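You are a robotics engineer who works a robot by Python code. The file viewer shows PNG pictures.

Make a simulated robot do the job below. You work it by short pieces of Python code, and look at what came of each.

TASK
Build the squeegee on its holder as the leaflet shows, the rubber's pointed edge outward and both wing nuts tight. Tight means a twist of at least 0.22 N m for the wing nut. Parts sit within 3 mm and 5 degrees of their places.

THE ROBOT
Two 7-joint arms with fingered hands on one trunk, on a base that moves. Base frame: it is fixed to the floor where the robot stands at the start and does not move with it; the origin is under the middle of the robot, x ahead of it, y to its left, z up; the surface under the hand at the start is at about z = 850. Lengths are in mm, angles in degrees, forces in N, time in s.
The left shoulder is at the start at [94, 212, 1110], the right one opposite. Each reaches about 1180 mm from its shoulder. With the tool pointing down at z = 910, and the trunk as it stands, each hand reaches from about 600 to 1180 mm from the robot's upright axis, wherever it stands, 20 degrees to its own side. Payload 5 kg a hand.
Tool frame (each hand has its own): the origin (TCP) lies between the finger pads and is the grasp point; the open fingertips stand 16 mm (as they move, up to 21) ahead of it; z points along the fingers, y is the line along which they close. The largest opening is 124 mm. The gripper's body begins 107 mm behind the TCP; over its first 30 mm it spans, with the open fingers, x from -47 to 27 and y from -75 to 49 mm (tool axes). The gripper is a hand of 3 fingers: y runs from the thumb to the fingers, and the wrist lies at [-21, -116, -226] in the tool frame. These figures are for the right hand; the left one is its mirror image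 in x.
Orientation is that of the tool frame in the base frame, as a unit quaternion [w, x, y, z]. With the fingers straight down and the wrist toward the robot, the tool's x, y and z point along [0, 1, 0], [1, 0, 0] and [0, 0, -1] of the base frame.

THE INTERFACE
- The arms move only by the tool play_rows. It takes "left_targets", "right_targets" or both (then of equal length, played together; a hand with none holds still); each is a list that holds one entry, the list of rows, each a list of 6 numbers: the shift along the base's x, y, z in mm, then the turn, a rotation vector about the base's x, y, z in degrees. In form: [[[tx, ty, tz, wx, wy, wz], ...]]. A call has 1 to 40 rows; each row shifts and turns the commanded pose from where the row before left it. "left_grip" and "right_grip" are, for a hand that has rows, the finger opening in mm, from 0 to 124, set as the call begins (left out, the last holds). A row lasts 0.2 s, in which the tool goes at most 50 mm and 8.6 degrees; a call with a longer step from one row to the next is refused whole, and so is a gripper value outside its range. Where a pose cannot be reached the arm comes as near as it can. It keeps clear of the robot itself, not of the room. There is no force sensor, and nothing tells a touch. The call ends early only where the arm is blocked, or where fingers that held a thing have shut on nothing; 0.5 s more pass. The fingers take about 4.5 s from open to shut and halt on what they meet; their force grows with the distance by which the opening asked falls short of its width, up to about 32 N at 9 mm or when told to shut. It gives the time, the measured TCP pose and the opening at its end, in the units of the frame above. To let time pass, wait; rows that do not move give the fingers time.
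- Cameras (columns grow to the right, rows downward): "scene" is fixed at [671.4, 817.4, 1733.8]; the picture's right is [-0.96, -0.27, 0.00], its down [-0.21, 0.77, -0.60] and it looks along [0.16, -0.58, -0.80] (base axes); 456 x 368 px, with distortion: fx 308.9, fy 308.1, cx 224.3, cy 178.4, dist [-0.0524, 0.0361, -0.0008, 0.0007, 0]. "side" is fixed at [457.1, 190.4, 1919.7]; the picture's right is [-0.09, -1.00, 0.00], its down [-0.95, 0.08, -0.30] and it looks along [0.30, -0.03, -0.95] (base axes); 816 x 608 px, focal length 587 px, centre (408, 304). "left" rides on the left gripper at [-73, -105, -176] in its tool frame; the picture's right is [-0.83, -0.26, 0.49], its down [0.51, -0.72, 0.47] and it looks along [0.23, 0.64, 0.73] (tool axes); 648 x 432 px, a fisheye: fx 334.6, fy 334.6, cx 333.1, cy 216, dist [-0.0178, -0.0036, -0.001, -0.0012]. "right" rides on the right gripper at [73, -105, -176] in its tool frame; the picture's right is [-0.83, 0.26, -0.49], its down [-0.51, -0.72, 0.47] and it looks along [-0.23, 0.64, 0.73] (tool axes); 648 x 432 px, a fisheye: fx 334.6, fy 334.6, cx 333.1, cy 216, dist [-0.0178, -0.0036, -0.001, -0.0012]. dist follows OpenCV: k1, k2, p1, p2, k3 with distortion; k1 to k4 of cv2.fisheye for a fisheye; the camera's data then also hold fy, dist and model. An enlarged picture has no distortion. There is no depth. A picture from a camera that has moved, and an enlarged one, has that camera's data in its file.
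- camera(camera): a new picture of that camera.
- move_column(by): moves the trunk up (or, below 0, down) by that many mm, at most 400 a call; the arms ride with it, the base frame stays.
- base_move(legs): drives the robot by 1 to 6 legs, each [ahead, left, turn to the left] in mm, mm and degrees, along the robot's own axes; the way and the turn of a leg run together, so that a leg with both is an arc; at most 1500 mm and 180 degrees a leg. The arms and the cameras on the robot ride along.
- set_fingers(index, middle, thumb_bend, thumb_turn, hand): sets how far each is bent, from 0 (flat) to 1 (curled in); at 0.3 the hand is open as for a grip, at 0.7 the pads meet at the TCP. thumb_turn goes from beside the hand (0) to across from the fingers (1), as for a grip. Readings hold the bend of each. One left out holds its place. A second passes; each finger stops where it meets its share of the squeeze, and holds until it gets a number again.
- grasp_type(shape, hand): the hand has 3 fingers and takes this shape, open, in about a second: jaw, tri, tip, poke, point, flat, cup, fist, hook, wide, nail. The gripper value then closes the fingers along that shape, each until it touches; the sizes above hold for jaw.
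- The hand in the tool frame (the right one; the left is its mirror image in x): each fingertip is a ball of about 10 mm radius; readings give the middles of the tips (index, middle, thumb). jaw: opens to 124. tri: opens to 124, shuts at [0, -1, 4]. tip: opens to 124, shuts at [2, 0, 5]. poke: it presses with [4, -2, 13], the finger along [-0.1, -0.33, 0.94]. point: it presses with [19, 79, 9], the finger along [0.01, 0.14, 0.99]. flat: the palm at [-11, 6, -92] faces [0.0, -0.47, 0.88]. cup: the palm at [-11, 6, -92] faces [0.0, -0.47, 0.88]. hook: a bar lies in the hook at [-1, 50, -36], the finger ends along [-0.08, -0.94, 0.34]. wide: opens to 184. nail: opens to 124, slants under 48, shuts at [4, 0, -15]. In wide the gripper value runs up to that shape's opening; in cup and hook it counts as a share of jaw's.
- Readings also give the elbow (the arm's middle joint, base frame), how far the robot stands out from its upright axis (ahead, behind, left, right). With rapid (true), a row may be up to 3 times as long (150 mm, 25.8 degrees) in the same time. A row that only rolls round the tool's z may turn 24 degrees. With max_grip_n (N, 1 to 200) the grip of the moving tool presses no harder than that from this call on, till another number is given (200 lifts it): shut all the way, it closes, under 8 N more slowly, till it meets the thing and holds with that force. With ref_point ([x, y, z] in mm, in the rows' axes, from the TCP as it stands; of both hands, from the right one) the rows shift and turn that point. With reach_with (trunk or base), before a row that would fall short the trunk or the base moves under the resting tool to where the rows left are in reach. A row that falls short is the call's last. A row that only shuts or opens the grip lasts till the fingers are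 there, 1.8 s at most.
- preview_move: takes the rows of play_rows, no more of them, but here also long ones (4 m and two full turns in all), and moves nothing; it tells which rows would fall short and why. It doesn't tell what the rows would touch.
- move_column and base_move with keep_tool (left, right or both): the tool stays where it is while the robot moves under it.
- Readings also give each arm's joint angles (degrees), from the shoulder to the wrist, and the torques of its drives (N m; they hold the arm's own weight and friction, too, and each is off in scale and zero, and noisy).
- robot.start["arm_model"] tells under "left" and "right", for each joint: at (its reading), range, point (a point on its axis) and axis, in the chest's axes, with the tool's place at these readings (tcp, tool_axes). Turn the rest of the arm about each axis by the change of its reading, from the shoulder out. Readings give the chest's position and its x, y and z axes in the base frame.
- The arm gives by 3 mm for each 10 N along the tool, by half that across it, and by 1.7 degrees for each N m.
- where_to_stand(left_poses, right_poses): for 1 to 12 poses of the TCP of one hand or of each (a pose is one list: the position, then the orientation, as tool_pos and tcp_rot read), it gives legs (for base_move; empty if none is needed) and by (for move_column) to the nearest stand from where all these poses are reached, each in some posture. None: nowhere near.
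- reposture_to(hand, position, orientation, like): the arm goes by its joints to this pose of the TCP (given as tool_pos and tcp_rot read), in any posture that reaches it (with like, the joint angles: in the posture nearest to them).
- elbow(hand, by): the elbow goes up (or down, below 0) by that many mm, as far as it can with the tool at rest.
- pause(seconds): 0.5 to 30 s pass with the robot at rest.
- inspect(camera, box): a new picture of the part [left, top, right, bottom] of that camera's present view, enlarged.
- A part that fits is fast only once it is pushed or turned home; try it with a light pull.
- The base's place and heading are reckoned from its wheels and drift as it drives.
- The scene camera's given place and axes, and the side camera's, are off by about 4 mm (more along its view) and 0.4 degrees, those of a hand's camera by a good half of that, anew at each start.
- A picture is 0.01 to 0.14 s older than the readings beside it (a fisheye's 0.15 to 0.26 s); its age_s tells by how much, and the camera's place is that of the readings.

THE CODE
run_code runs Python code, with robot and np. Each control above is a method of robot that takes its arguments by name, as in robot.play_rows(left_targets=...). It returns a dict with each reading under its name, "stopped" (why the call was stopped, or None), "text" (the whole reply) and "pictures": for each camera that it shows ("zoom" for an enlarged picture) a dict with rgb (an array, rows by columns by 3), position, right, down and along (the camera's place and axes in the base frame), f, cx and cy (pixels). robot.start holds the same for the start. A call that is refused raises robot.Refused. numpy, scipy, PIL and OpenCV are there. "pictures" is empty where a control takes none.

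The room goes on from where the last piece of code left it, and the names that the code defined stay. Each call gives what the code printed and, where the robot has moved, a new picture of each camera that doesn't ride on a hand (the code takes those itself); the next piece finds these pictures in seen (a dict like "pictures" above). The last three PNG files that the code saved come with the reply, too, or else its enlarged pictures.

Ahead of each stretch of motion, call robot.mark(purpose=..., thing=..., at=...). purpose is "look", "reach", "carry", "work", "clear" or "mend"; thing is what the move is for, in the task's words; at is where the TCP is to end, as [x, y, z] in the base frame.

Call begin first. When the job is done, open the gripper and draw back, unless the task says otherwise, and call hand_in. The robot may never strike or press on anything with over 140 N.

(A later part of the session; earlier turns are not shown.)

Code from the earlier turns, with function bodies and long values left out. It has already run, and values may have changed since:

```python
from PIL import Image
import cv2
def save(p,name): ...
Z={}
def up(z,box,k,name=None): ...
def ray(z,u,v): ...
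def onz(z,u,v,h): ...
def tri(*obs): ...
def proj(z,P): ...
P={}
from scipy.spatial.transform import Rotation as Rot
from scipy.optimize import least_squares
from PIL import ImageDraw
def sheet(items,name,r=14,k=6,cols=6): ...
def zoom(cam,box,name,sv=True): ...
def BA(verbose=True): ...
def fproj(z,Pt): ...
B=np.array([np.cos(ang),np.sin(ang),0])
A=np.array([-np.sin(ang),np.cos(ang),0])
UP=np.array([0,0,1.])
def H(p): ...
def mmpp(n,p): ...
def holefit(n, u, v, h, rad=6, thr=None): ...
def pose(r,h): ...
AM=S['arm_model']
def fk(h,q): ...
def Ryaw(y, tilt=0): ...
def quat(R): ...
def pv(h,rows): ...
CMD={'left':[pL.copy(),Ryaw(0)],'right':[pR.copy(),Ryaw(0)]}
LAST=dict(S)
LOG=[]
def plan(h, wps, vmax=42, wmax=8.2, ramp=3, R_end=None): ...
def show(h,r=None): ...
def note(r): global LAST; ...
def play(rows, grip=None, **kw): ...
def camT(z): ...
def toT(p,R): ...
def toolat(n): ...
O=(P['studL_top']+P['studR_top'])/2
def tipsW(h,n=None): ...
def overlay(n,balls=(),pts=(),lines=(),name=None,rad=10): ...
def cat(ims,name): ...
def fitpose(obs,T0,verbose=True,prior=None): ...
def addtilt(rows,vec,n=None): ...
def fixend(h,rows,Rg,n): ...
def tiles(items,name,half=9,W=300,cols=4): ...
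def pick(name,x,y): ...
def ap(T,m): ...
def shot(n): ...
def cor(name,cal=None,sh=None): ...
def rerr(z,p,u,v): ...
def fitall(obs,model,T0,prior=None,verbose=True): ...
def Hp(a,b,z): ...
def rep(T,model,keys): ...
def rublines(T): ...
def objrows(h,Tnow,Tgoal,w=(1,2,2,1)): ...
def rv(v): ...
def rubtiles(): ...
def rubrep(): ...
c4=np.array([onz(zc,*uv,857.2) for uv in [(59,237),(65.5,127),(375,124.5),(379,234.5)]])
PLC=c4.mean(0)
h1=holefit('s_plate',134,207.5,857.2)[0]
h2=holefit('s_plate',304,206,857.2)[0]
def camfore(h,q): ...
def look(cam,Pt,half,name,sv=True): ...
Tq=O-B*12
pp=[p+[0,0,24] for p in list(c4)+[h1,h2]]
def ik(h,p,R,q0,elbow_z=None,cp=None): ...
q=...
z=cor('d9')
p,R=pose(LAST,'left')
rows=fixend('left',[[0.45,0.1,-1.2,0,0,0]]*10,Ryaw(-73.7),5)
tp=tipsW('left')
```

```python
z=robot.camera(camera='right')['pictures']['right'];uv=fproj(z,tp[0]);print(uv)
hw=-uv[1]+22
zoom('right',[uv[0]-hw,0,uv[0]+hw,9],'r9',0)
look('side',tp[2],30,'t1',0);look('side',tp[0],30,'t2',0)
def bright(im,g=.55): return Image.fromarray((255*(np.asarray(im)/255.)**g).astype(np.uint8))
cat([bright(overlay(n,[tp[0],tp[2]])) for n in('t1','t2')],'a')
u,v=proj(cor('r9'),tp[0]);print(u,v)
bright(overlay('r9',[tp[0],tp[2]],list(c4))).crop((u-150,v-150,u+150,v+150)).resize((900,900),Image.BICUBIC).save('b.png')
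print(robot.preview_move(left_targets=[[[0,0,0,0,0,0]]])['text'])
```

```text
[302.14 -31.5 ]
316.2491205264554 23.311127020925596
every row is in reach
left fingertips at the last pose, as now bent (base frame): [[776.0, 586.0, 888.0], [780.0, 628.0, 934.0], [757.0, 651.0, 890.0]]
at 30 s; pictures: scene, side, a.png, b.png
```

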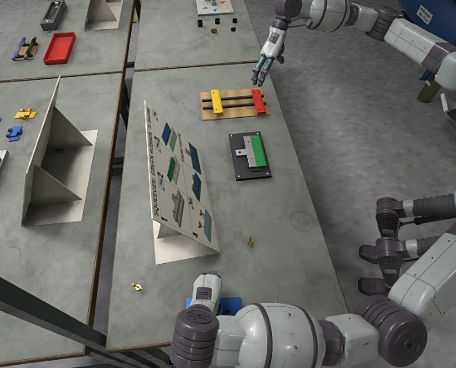

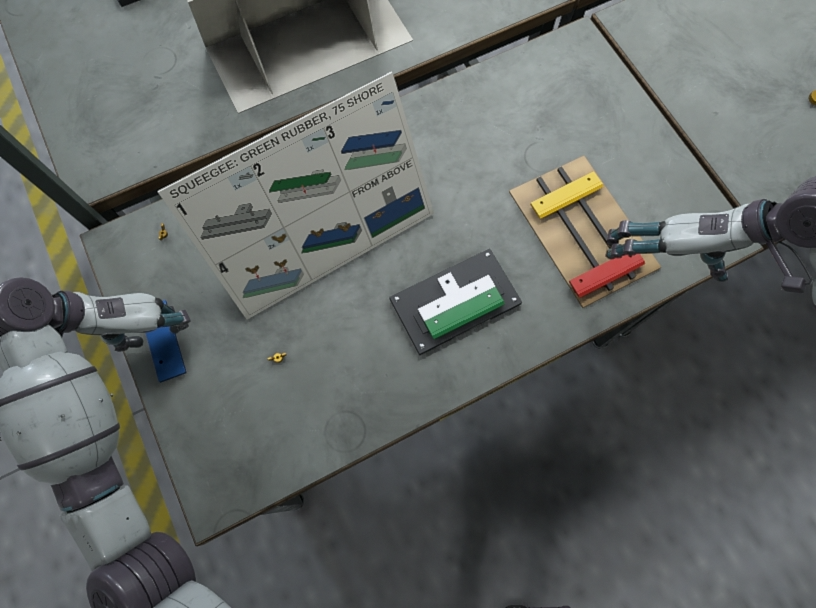

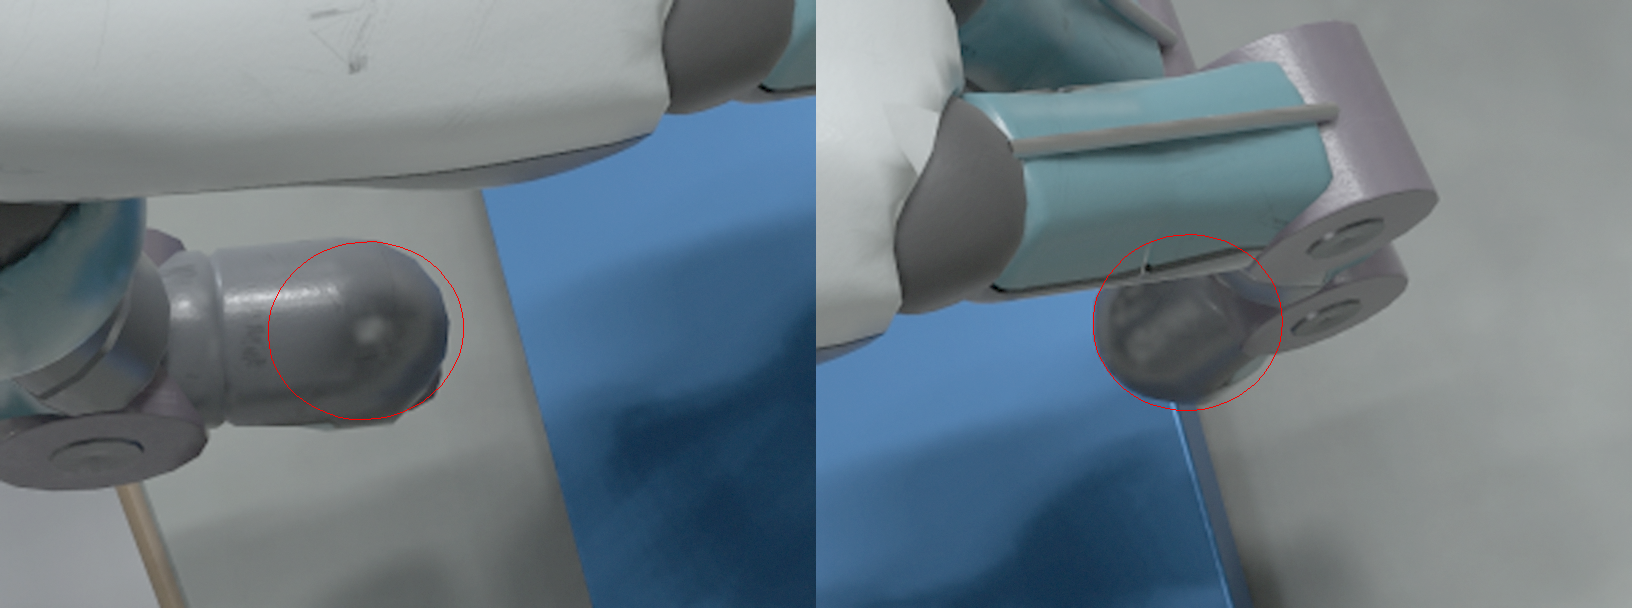

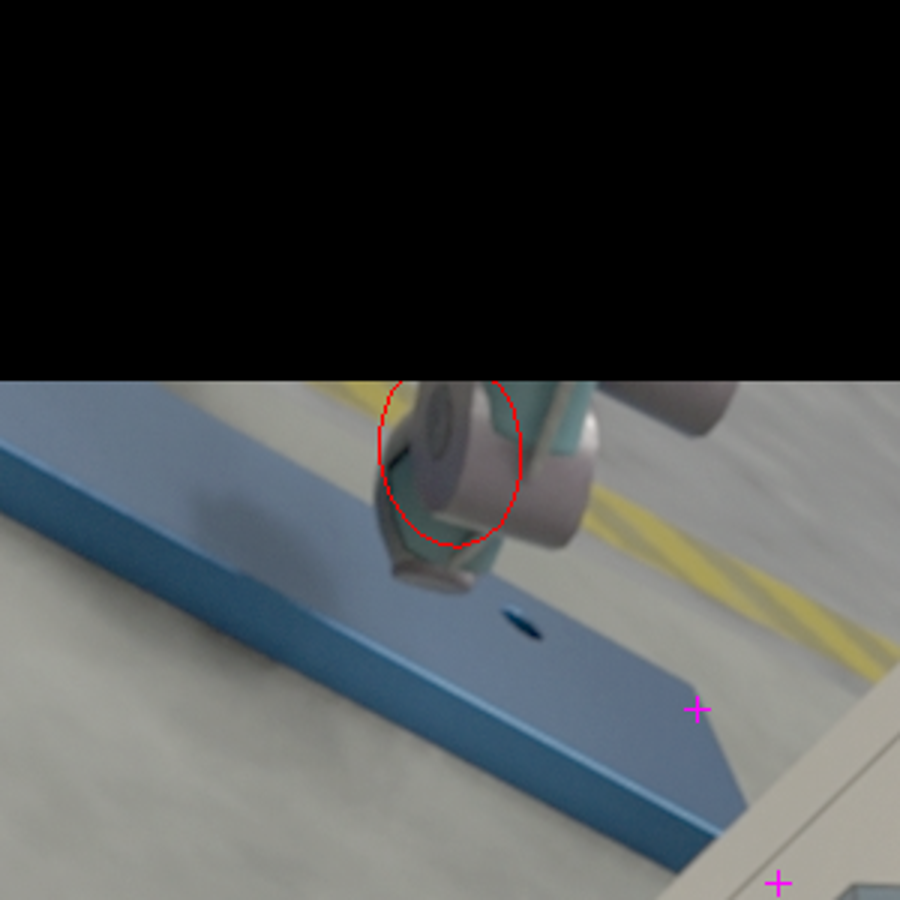

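```python
PLC=np.array([766.0,619.3,857.2]);yp=16.2
ux=Ryaw(yp)[:,0];uy=Ryaw(yp)[:,1]
T=PLC-ux*2.5+uy*0.7
robot.mark(purpose='mend',thing='blue clamp plate',at=[float(T[0]),float(T[1]),853.])
rows=fixend('left',plan('left',[(np.r_[T[:2],884.],yp)]),Ryaw(yp),4);t=pv('left',rows);print(t)
if t.startswith('every'):
    r=play({'left':rows},grip={'left':124})
    r=note(robot.grasp_type(shape='wide',hand='left'))
    r=play({'left':plan('left',[(np.r_[T[:2],865.],yp)],vmax=6,ramp=2)},grip={'left':161});show('left')
    look('left',PLC,110,'l10',0);look('side',PLC+[0,0,5],130,'d10',0);look('scene',PLC+[0,0,10],120,'s10',0)
    tp=tipsW('left','l10');print(tp,toolat('l10'))
    overlay('l10',tp,list(c4),name='a');overlay('d10',tp,list(c4),name='b');overlay('s10',tp,list(c4),name='c')
```

```text
every row is in reach
left fingertips at the last pose, as now bent (base frame): [[802.0, 624.0, 894.0], [760.0, 628.0, 940.0], [736.0, 605.0, 896.0]]
left t 35.9 pos [767.1 618.6 862.7] cmd [767.37 617.09 865.  ] yaw 16.2 roterr [-0.09  0.07 -0.34] gap 165.4 stopped None
  tips [[-7.8, 88.1, -8.2], [16.1, 90.2, -7.5], [-0.9, -91.9, -9.5]] bend [0.23, 0.22, 0.0, 1.0] 
  q [64.8, 62.9, -9.9, 93.7, 51.6, -78.4, 23.2] tq [27.86, 29.78, 16.92, 7.55, -0.37, 1.3, 0.18] elbow [233.0, 633.7, 936.1] chest [77.5, -0.6, 1120.9]
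[array([853.55, 635.89, 869.83]), array([848.88, 659.42, 869.13]), array([678.81, 592.21, 871.7 ])] [[ -0.28   0.96  -0.   766.76]
 [  0.96   0.28  -0.   618.75]
 [  0.    -0.    -1.   861.91]
 [  0.     0.     0.     1.  ]]
at 36 s; pictures: scene, side, a.png, b.png, c.png
```

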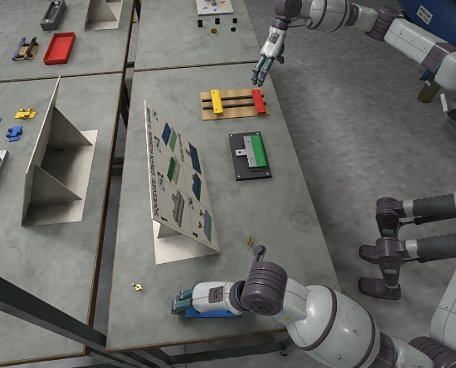

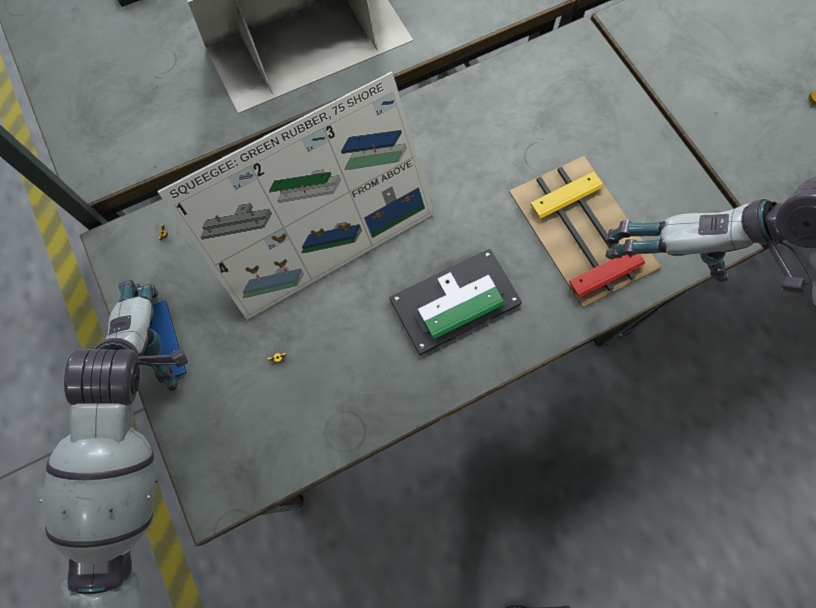

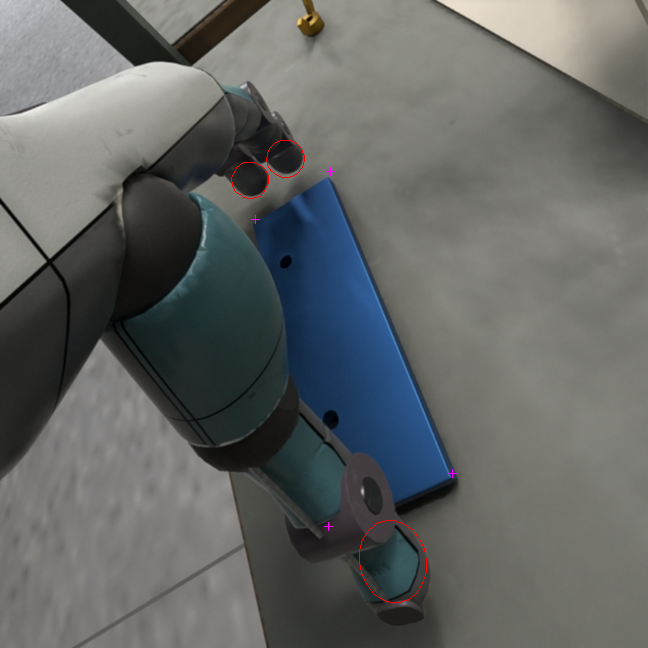

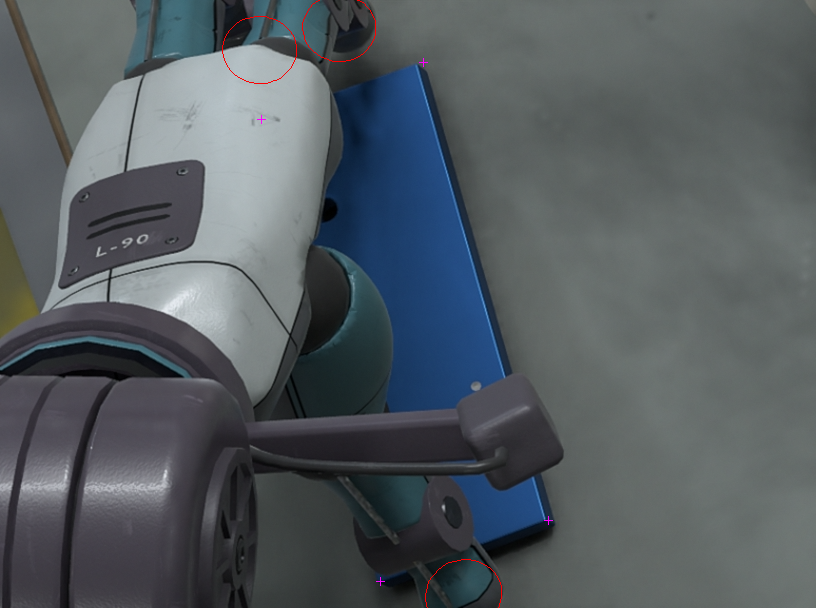

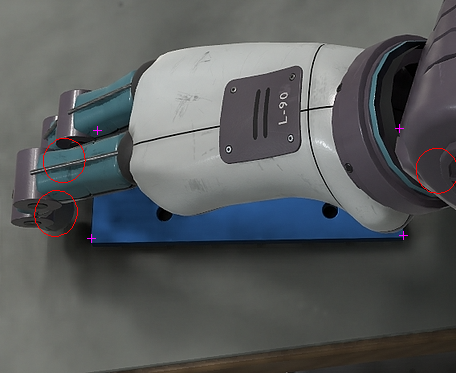

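```python
z=cor('d10');P['pc_a']=onz(z,419,64,857.2);P['pc_b']=onz(z,547,520,857.2);P['ph2']=np.array([724.68,619.95,857.2]);d=(P['pc_a']-P['pc_b']);print(np.linalg.norm(d),np.degrees(np.arctan2(d[1],d[0])));P['ph1']=P['ph2']+d/np.linalg.norm(d)*80
tiles([(k,'left',P[k]) for k in('pc_a','pc_b','ph1','n2')]+[('i','left',tp[0]),('m','left',tp[1]),('i','side',tp[0]),('m','scene',tp[1]),('t','left',tp[2]),('t','side',tp[2]),('pc_a','side',P['pc_a']),('pc_b','side',P['pc_b'])],'m1',half=18)
```

```text
149.1126069248212 16.50003856721714
at 36 s; pictures: m1.png
```

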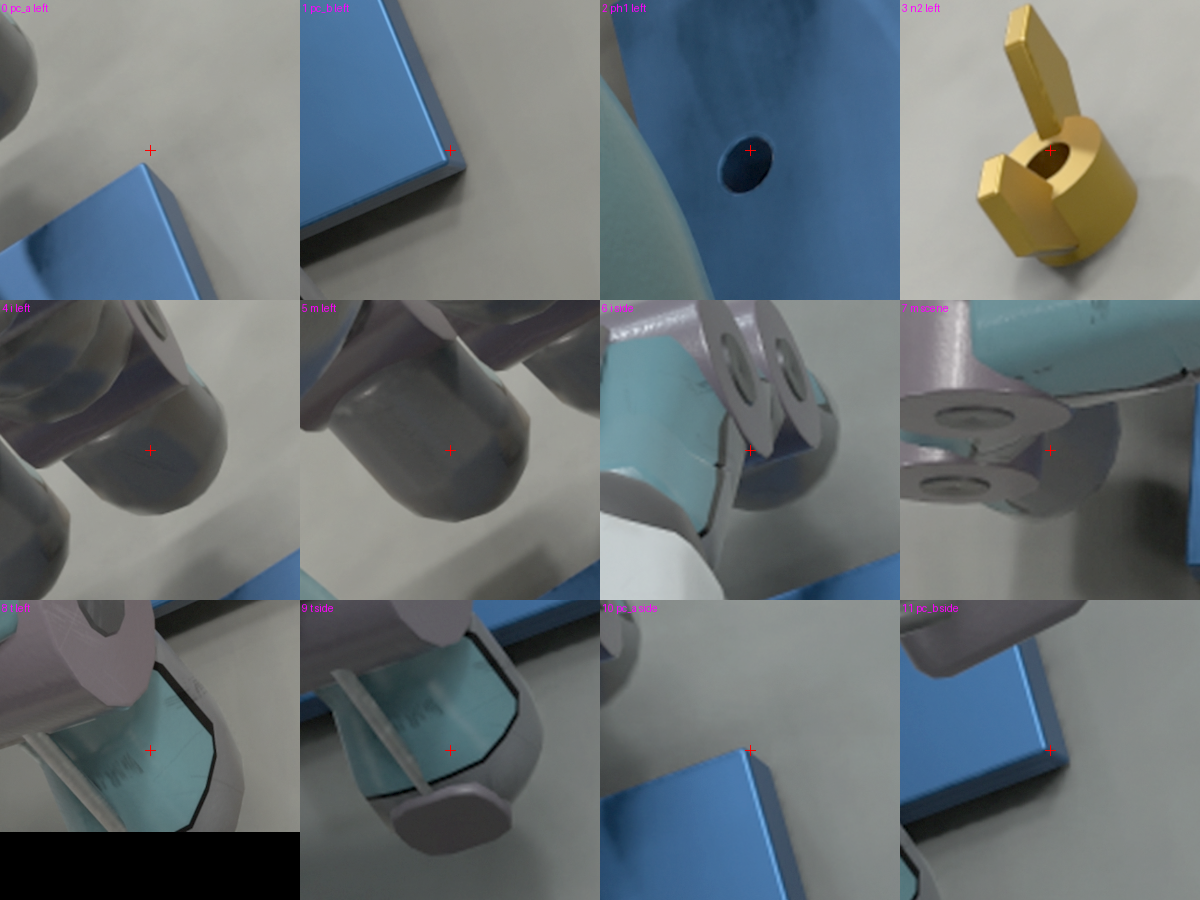

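```python
for k,xy in(('pc_a',(745,747)),('pc_b',(1045,746))):
    _,n,u,v=pick('m1',*xy);P[k]=onz(cor(n),u,v,857.2)
fitall([pick('m1',*xy) for xy in[(144,162),(447,160),(746,164),(1048,161)]],{},np.eye(4))
def ptri(name,*xys):
    o=[pick(name,*xy) for xy in xys];return tri(*[(cor(n),u,v) for _,n,u,v in o])
print(ptri('m1',(150,438),(760,431)),tp[0]);print(ptri('m1',(452,443),(1042,441)),tp[1])
d=(P['pc_a']-P['pc_b']);L=np.linalg.norm(d);d/=L;PLC=(P['pc_a']+P['pc_b'])/2+np.cross(UP,d)*24.75;print(L,np.degrees(np.arctan2(d[1],d[0])),PLC)
print([((t-PLC)@d,(t-PLC)@np.cross(UP,d)) for t in tp])
```

```text
left [-0.13 -1.07  0.81  0.09  0.08  0.01]
[('pc_a', 'left', 0.08), ('pc_b', 'left', 0.2), ('ph1', 'left', 0.27), ('n2', 'left', 0.11)] sd [20. 20. 20.  3.  3. 10.]
(array([854.87, 633.98, 872.1 ]), [0.14, 0.14]) [853.55 635.89 869.83]
(array([850.43, 658.54, 869.82]), [0.46, 0.46]) [848.88 659.42 869.13]
149.00882517762346 16.509555018560096 [766.53 620.08 857.2 ]
[(np.float64(87.92497248220772), np.float64(-9.568183538036337)), (np.float64(90.14057162090332), np.float64(14.322020443547094)), (np.float64(-92.02636397990926), np.float64(-1.7890543416944205))]
at 36 s; pictures: none, as the robot has not moved
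```

```python
r=play({'left':[[0.1,0.1,z,0,0,0.1] for z in(-3,-4,-3,-1.5)]});show('left')
r=play({'left':[[0]*6]},grip={'left':0},max_grip_n=18);show('left')
look('left',PLC,110,'l10',0);look('side',PLC+[0,0,5],140,'d10',0);look('scene',PLC+[0,0,10],120,'s10',0)
tp=tipsW('left','l10');print(tp)
overlay('l10',name='a');overlay('d10',tp,[P['pc_a'],P['pc_b']],name='b');overlay('s10',tp,name='c')
```

```text
left t 37.0 pos [768.7 617.2 853.2] cmd [767.77 617.49 853.5 ] yaw 16.6 roterr [-0.11 -0.34 -0.17] gap 161.2 stopped None
  tips [[-7.7, 89.5, -8.4], [16.1, 90.2, -7.5], [-0.4, -91.0, -8.4]] bend [0.22, 0.22, 0.0, 1.0] 
  q [63.9, 62.6, -10.0, 93.7, 50.7, -77.5, 23.9] tq [26.26, 29.28, 15.99, 7.12, -0.42, 1.1, 0.32] elbow [234.8, 633.8, 929.6] chest [77.2, -0.8, 1121.0]
left t 40.9 pos [769.4 617.7 860.8] cmd [767.77 617.49 853.5 ] yaw 16.6 roterr [ 0.47 -1.49 -0.26] gap 141.8 stopped None
  tips [[-9.0, 77.9, -0.6], [16.4, 78.5, 1.8], [-1.2, -84.2, -5.0]] bend [0.28, 0.27, 0.0, 1.0] 
  q [63.6, 62.8, -9.5, 94.2, 50.4, -76.7, 24.0] tq [17.88, 24.08, 9.44, 3.73, 0.32, -0.87, 0.26] elbow [233.8, 633.7, 929.1] chest [76.3, -1.2, 1122.1]
[array([846.53, 630.93, 861.83]), array([839.88, 655.46, 859.49]), array([688.95, 591.96, 862.3 ])]
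at 41 s; pictures: scene, side, a.png, b.png, c.png
```

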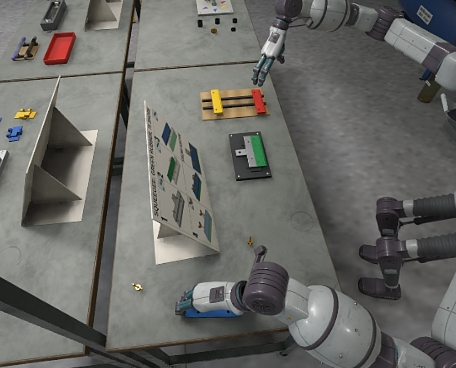

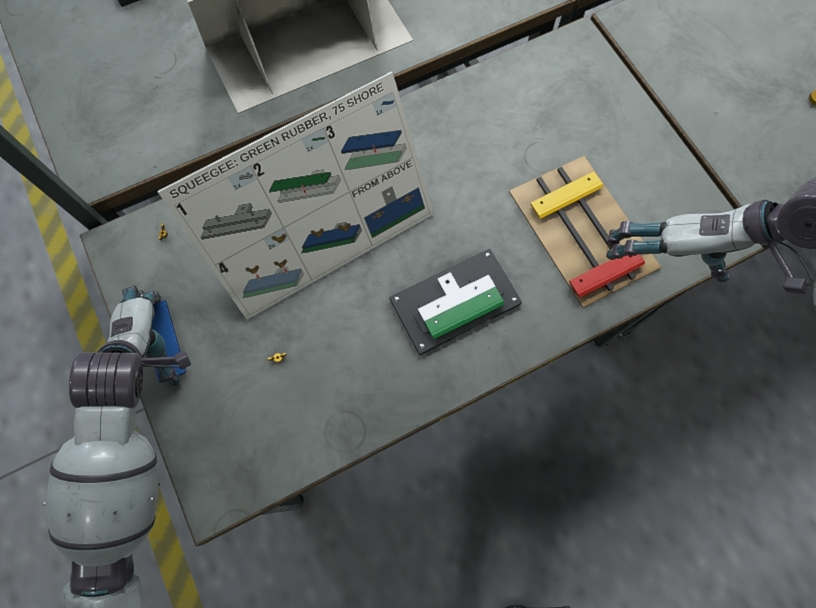

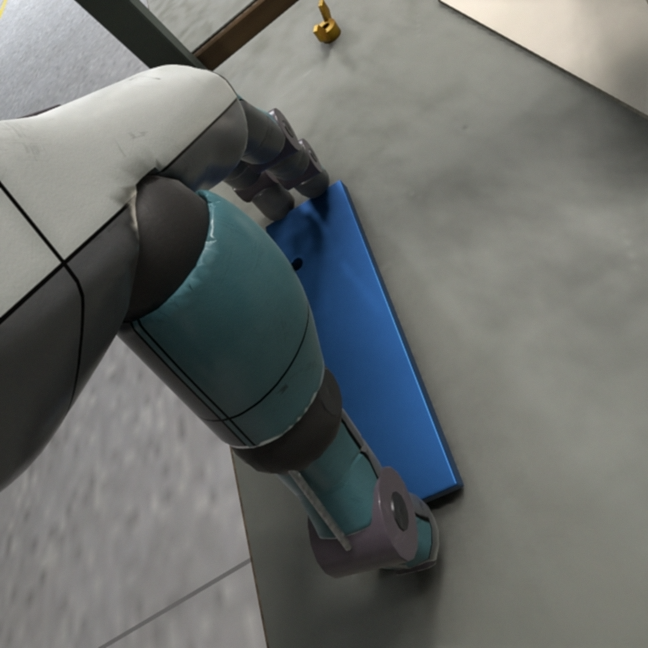

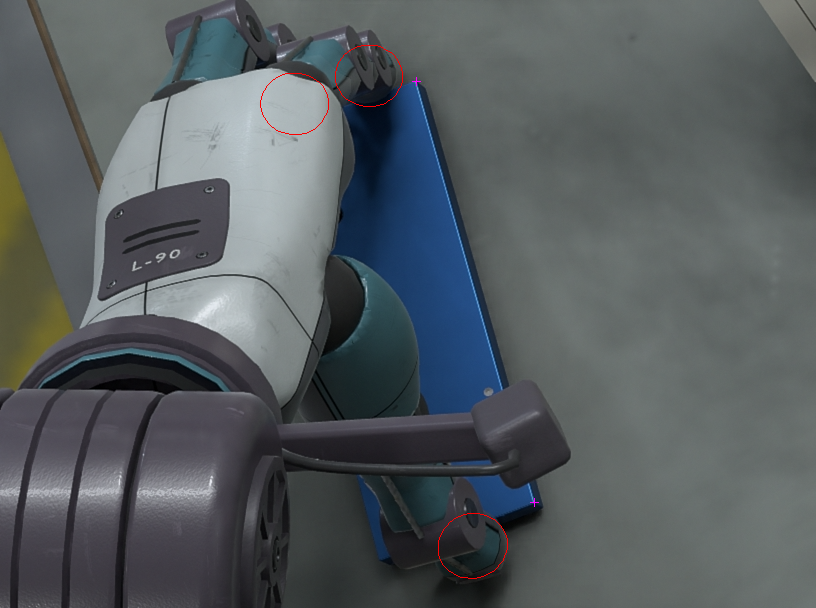

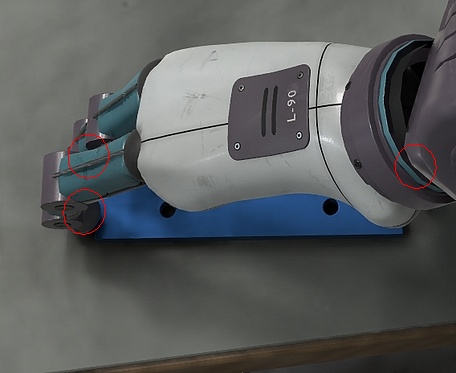

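```python
robot.mark(purpose='carry',thing='blue clamp plate',at=[float(Tq[0]),float(Tq[1]),889.])
r=play({'left':[[0,0,z,0,0,0] for z in (3,4,4,5,5,3)]});show('left')
look('left',PLC+[0,0,15],110,'l10',0);look('side',PLC+[0,0,5],140,'d10',0);look('scene',PLC+[0,0,10],120,'s10',0)
tp=tipsW('left','l10');print(tp)
overlay('l10',name='a');overlay('d10',tp,[P['pc_a'],P['pc_b']],name='b');overlay('s10',tp,name='c')
```

```text
STOPPED time: 42.4
left_tool_pos: [767.5, 617.4, 875.0]
left_tcp_rot: [0.001, 0.597, 0.802, -0.001]
left_finger_gap: 133.6
left_shape: wide
left_bend: [0.29, 0.32, 0.03, 0.97]
left_fingertips: [[-8.8, 74.6, 2.3], [15.7, 68.7, 5.0], [0.0, -81.9, -4.0]]
left_joint angles: [66.2, 62.9, -10.1, 93.8, 51.5, -79.8, 23.5]
left_joint torques: [28.08, 29.03, 16.78, 6.56, -0.42, 1.26, 0.3]
left_elbow: [240.6, 635.1, 938.7]
right_tool_pos: [795.4, -289.4, 966.8]
right_tcp_rot: [0.002, 0.173, 0.985, -0.001]
right_finger_gap: 166.9
right_shape: wide
right_bend: [0.21, 0.21, 0.0, 1.0]
right_fingertips: [[9.6, 92.3, -11.3], [-16.3, 92.6, -10.0], [-0.3, -93.7, -10.9]]
right_joint angles: [118.1, 56.4, -70.0, 87.9, 108.8, -75.2, -40.0]
right_joint torques: [35.19, -4.04, 13.42, 1.79, 0.46, 0.99, 0.26]
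right_elbow: [386.3, -592.7, 1086.2]
left joints allow a turn about the tool's z of: [170.0, -160.0]
trunk travel left (down, up): [-300.0, 264.0]
robot x, y, heading: [-3.1, 1.0, -0.0]
stands out: [859.0, 294.0, 726.0, 679.0]
chest position: [78.8, 0.7, 1122.0]
chest axes: [[0.8192, 0.0, -0.5735], [0.0, 1.0, 0.0], [0.5735, 0.0, 0.8192]]
stopped in row 6 (left hand): the held thing left the tool; the commanded pose is now the measured one
left t 42.4 pos [767.5 617.4 875. ] cmd [767.77 617.49 877.5 ] yaw 16.6 roterr [-0.16 -0.02 -0.17] gap 133.6 stopped stopped in row 6 (left hand): the held thing left the tool; the commanded pose is now the measured one
  tips [[-8.8, 74.6, 2.3], [15.7, 68.7, 5.0], [0.0, -81.9, -4.0]] bend [0.29, 0.32, 0.03, 0.97] 
  q [66.2, 62.9, -10.1, 93.8, 51.5, -79.8, 23.5] tq [28.08, 29.03, 16.78, 6.56, -0.42, 1.26, 0.3] elbow [240.6, 635.1, 938.7] chest [78.8, 0.7, 1122.0]
[array([843.29, 629.76, 872.05]), array([830.6 , 651.53, 869.34]), array([690.87, 593.27, 878.78])]
at 46 s; pictures: scene, side, a.png, b.png, c.png
```

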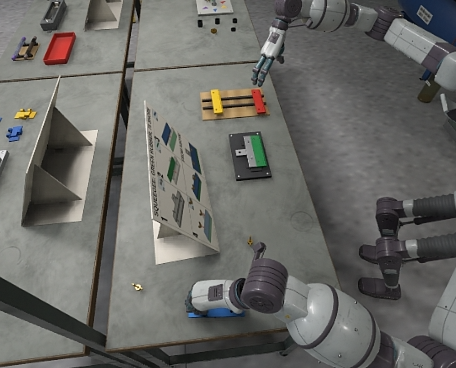

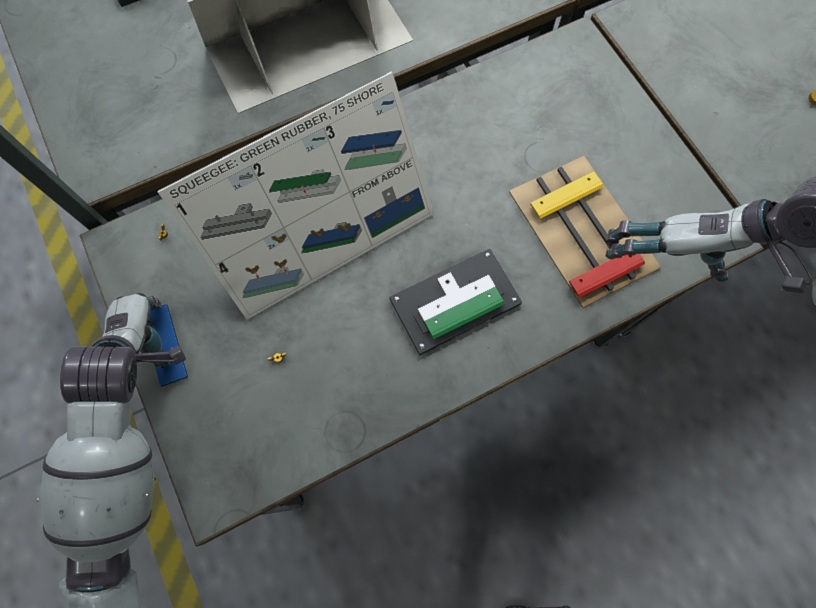

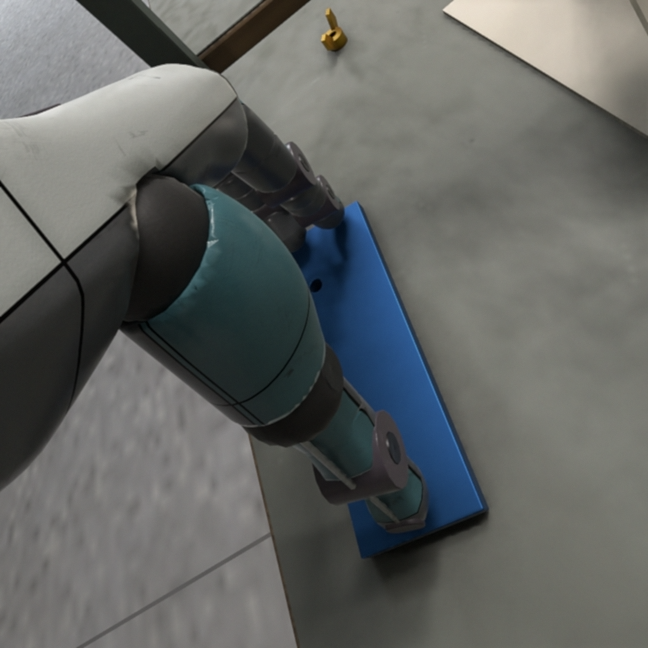

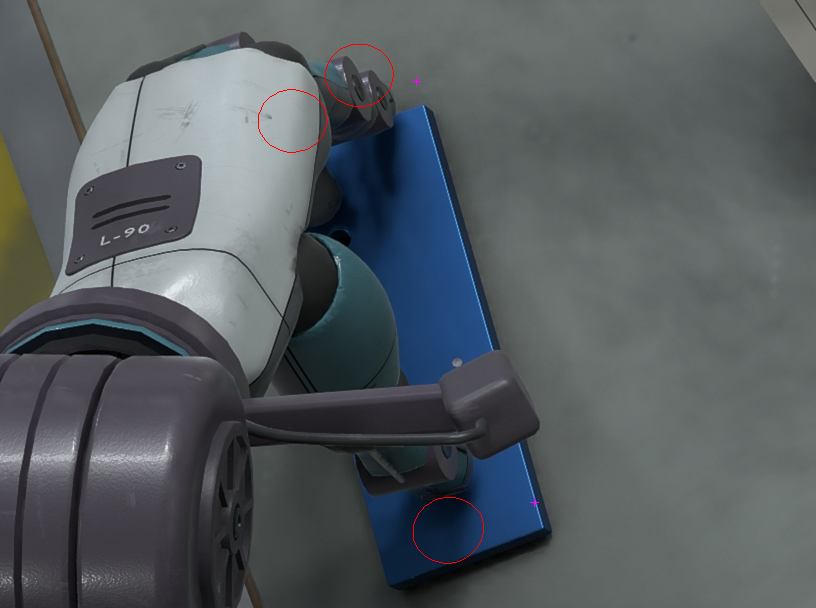

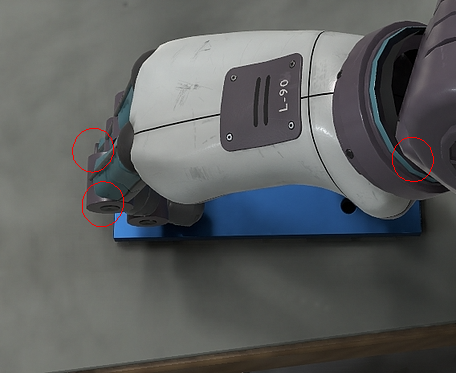

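```python
p,R=pose(LAST,'left');CMD['left']=[p,R]
t=robot.preview_move(left_targets=[[[0,0,0,0,0,0]]]);print(t['text'])
tp=[np.array(x) for x in t['left fingertips at the last pose, as now bent (base frame)']]
def rlook(pt,name,extra=22):
    z=robot.camera(camera='right')['pictures']['right'];uv=fproj(z,pt);hw=-uv[1]+extra
    return zoom('right',[uv[0]-hw,0,uv[0]+hw,9],name,0)
rlook(tp[2],'r9',45)
u,v=proj(cor('r9'),tp[2]);print(u,v)
bright(overlay('r9',tp),.7).crop((u-90,max(0,v-110),u+210,v+150)).resize((1200,int(4*(v+150-max(0,v-110)))),Image.BICUBIC).save('b.png')
tr=tipsW('right')
look('scene',(tr[0]+tr[1])/2+[0,0,15],45,'t1',0);look('scene',tr[2]+[0,0,15],40,'t2',0)
cat([bright(overlay(n,tr),.7) for n in('t1','t2')],'a')
# wrench at the last grip
def jac(h,q):
    p,R,pts=fk(h,q);J=np.zeros((6,7));cr=np.array(LAST['chest axes']).T
    for i in range(7):
        q2=np.array(q,float);q2[i]+=0.01;p2,R2,_=fk(h,q2);e=np.radians(.01)
        J[:3,i]=cr@(p2-p)/1000/e;J[3:,i]=cr@Rot.from_matrix(R2@R.T).as_rotvec()/e
    return J
def wrench(h,a,b):
    J=jac(h,b[h+'_joint angles']);dt=np.array(b[h+'_joint torques'])-a[h+'_joint torques'];w=1/np.array([.8,.8,.5,.5,.08,.08,.08])
    return -np.linalg.lstsq(J.T*w[:,None],dt*w,rcond=None)[0]
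a=[l for l in LOG if l['time']==35.9][0];b=[l for l in LOG if l['time']==40.9][0];print(wrench('left',a,b))
a=[l for l in LOG if l['time']==22.1][0];b=[l for l in LOG if l['time']==24.7][0];print(wrench('left',a,b))
```

```text
every row is in reach
left fingertips at the last pose, as now bent (base frame): [[832.0, 628.0, 870.0], [769.0, 633.0, 871.0], [749.0, 612.0, 872.0]]
325.36645167190227 123.9876216899022
[-1.15  0.25 13.91  0.26 -0.77 -0.27]
[ 9.11  2.62  5.53 -0.76  2.14 -1.06]
at 51 s; pictures: scene, side, b.png, a.png
```

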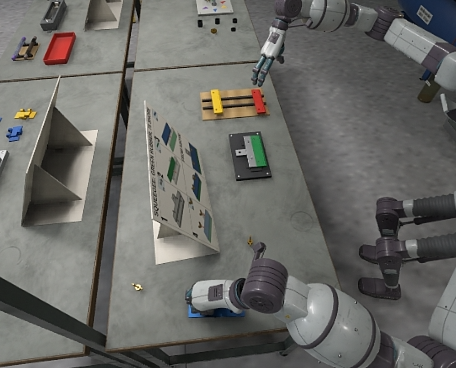

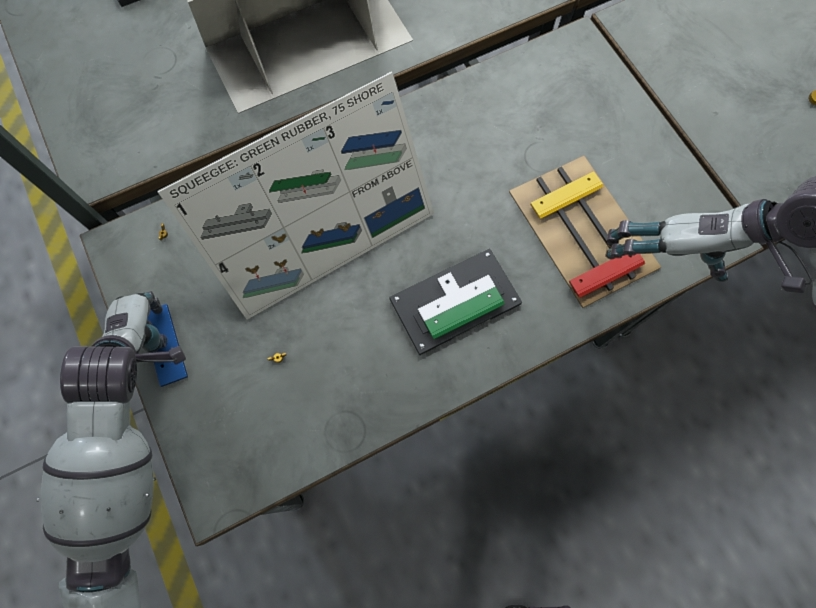

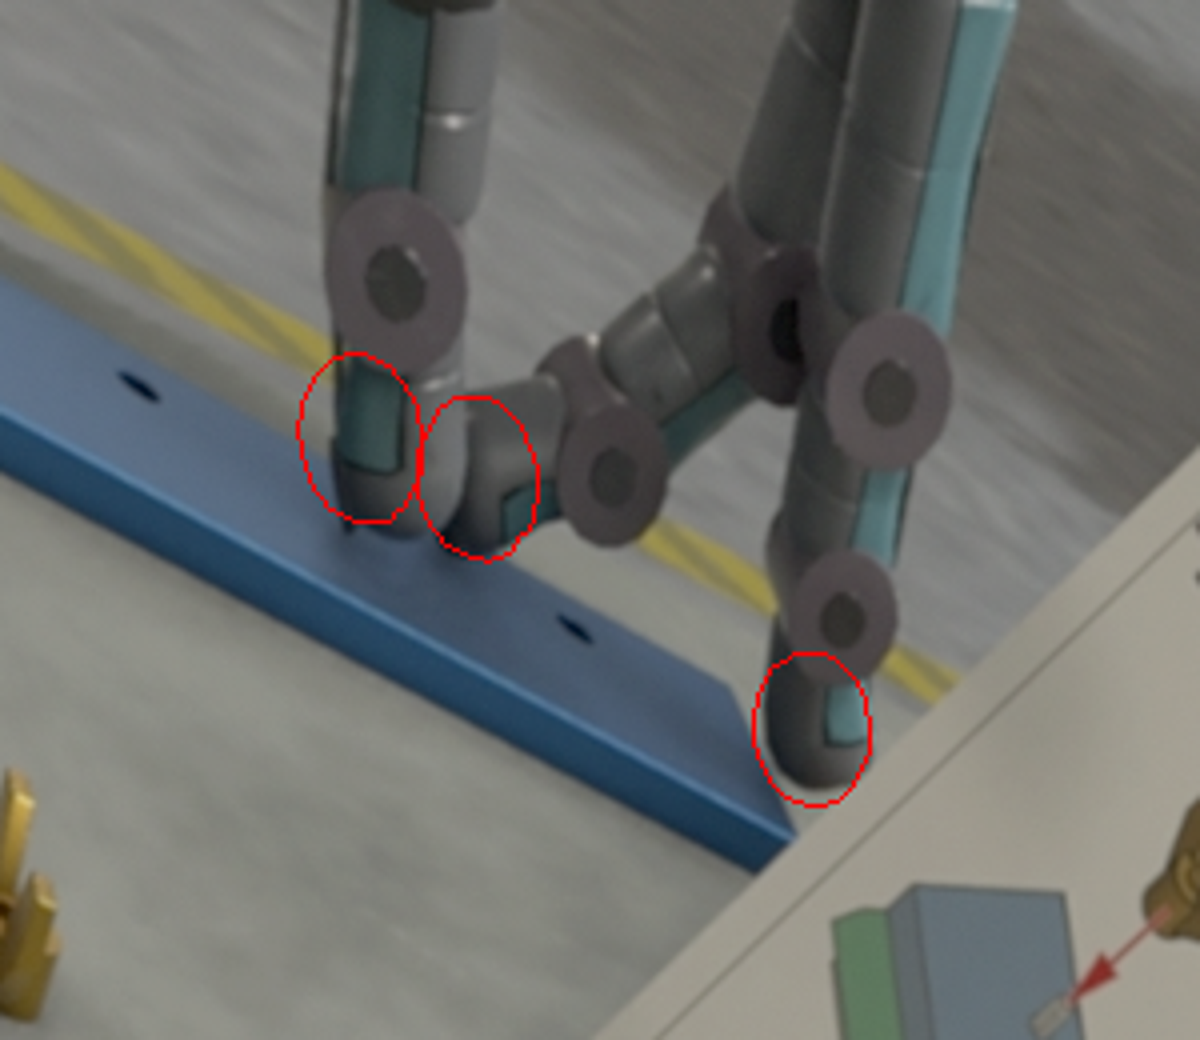

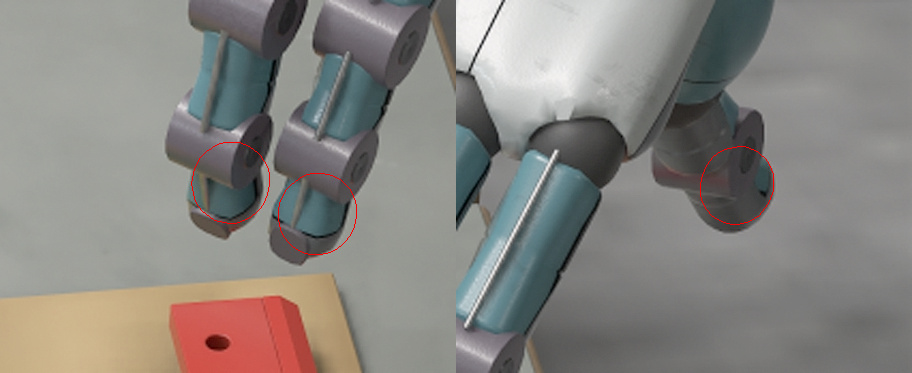

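```python
def rect(n,c,e1,e2,w,h,s=0.125,g=.7):
    z=cor(n);X,Y=np.meshgrid(np.arange(-w,w,s),np.arange(h,-h,-s))
    uv=proj(z,c+X[...,None]*e1+Y[...,None]*e2).astype(np.float32)
    im=bright(Image.fromarray(cv2.remap(np.asarray(Z[n]['rgb']).astype(np.uint8),uv[...,0],uv[...,1],cv2.INTER_CUBIC)),g)
    d=ImageDraw.Draw(im)
    for x in np.arange(-w,w+1,10):
        for y in np.arange(-h,h+1,10):
            u,v=(x+w)/s,(h-y)/s;d.line([u-2,v,u+2,v],fill=(255,0,0));d.line([u,v-2,u,v+2],fill=(255,0,0))
    return im
rect('r9',np.array([767.5,617.4,880.])+uy*20-ux*3,uy,UP,70,40).save('a.png')
look('side',np.array([750,650,850.]),130,'d11')
```

```text
at 52 s; pictures: a.png, d11.png
```

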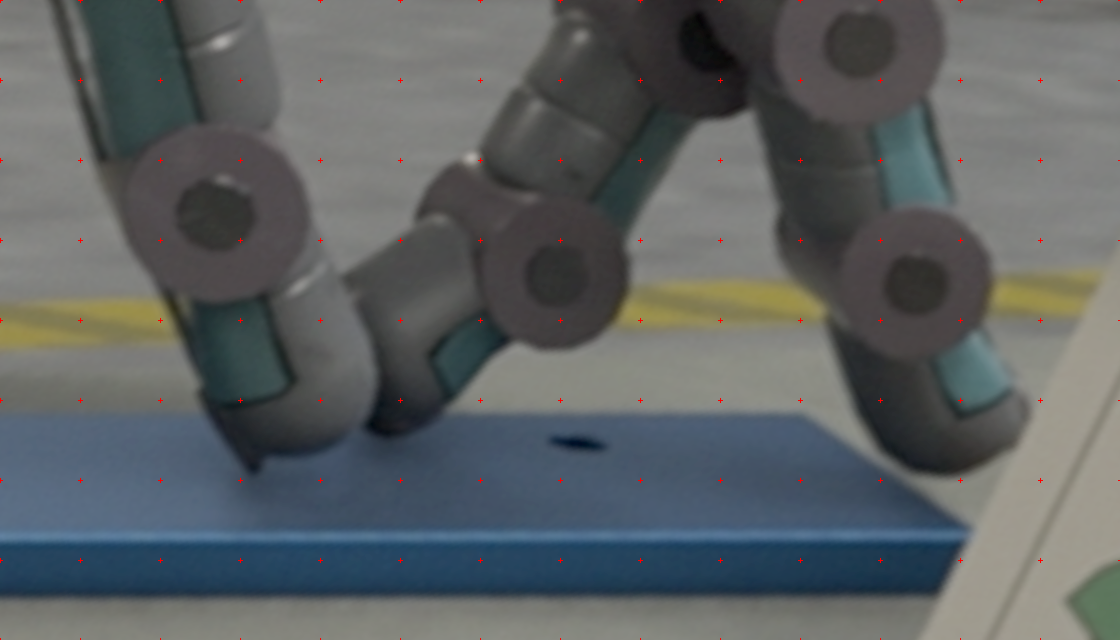

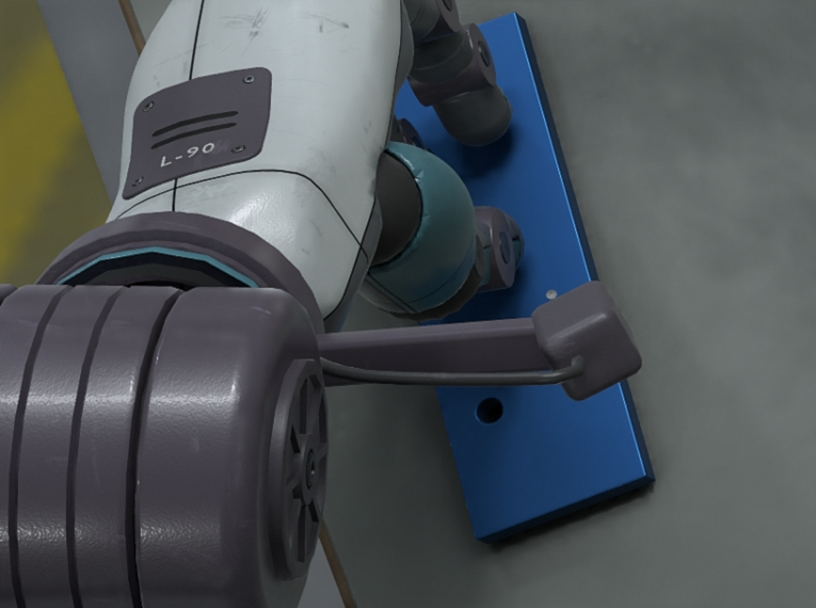

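```python
look('side',np.array([750,650,850.]),130,'d11',0)
z=cor('d11');pa=onz(z,516,13,857.2);pb=onz(z,647,475,857.2);pc=onz(z,475,539,857.2);print(pa,pb,pc,np.linalg.norm(pa-pb),np.linalg.norm(pb-pc))
d=(pa-pb)/np.linalg.norm(pa-pb);PLC=(pa+pc)/2;print(PLC,H(PLC),np.degrees(np.arctan2(d[1],d[0])))
im=rect('d11',Hp(590,130,849.2),-A,B,40,40,g=.8)
look('scene',Hp(590,280,849.2),60,'s11',0)
cat([im,rect('s11',Hp(590,280,849.2),-A,B,40,40,g=.8)],'a')
print(robot.preview_move(left_targets=[[[0,0,0,0,0,0]]])['text'])
```

```text
[836.51 614.45 857.2 ] [693.92 571.85 857.2 ] [679.63 619.9  857.2 ] 148.81238846281835 50.122503143268055
[758.07 617.17 857.2 ] [524.52 173.09 857.2 ] 16.63383962483451
every row is in reach
left fingertips at the last pose, as now bent (base frame): [[800.0, 618.0, 871.0], [768.0, 634.0, 871.0], [761.0, 615.0, 873.0]]
at 52 s; pictures: scene, side, a.png
```

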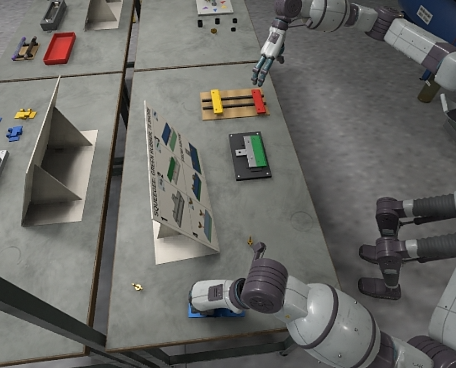

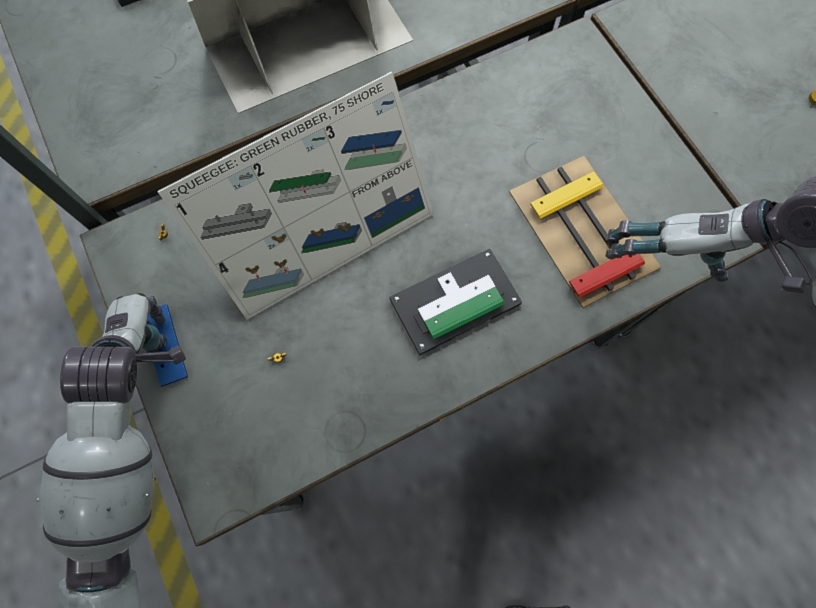

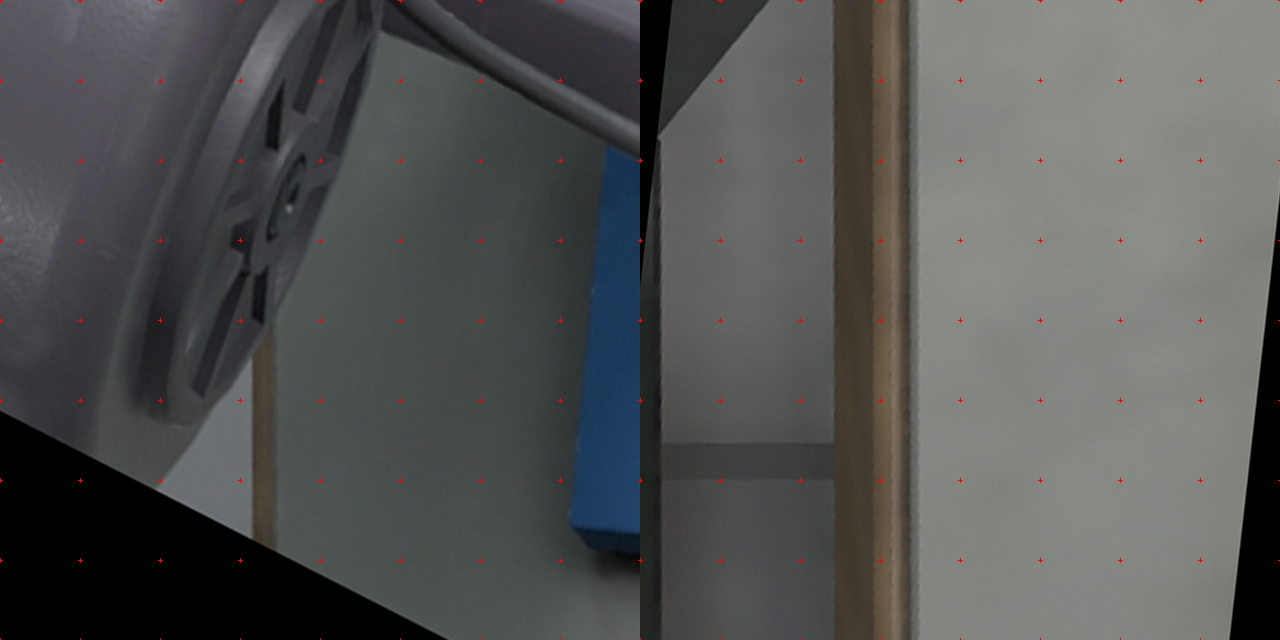

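```python
yp=-73.4;ux=Ryaw(yp)[:,0];uy=Ryaw(yp)[:,1]
T=PLC-ux*2.5
robot.mark(purpose='mend',thing='blue clamp plate',at=[float(x) for x in Hp(586,171,862)])
rows=plan('left',[(np.array([764,617,886.]),-5),(np.r_[T[:2],880.],yp)]);rows=fixend('left',rows,Ryaw(yp),5)
t=pv('left',rows);print(len(rows),t)
if t.startswith('every'):
    r=play({'left':rows},grip={'left':61});show('left')
    tp=tipsW('left');print(tp)
    look('side',PLC+[0,0,5],130,'d11',0);overlay('d11',tp,[pa,pb,pc],name='a')
    rlook(tp[0],'r9',45);rect('r9',np.r_[((tp[0]+tp[1])/2)[:2],870],ux,UP,60,30).save('b.png')
```

```text
13 every row is in reach
left fingertips at the last pose, as now bent (base frame): [[757.0, 584.0, 876.0], [773.0, 616.0, 876.0], [754.0, 623.0, 878.0]]
left t 55.3 pos [755.8 617.4 882. ] cmd [755.67 616.46 880.  ] yaw -73.47 roterr [-0.21 -0.15 -0.05] gap 58.6 stopped None
  tips [[-7.9, 40.4, 4.9], [16.6, 39.8, 4.4], [-0.3, -40.8, 3.2]] bend [0.5, 0.5, 0.53, 1.0] 
  q [88.7, 54.6, -18.1, 60.1, 88.5, -106.1, -76.0] tq [34.97, 19.56, 11.16, 9.43, 1.05, 0.19, 0.35] elbow [344.3, 596.6, 966.1] chest [78.6, 0.8, 1122.0]
[array([759.75, 576.41, 877.26]), array([783.06, 583.96, 877.79]), array([743.9 , 656.41, 878.63])]
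at 55 s; pictures: scene, side, a.png, b.png
```

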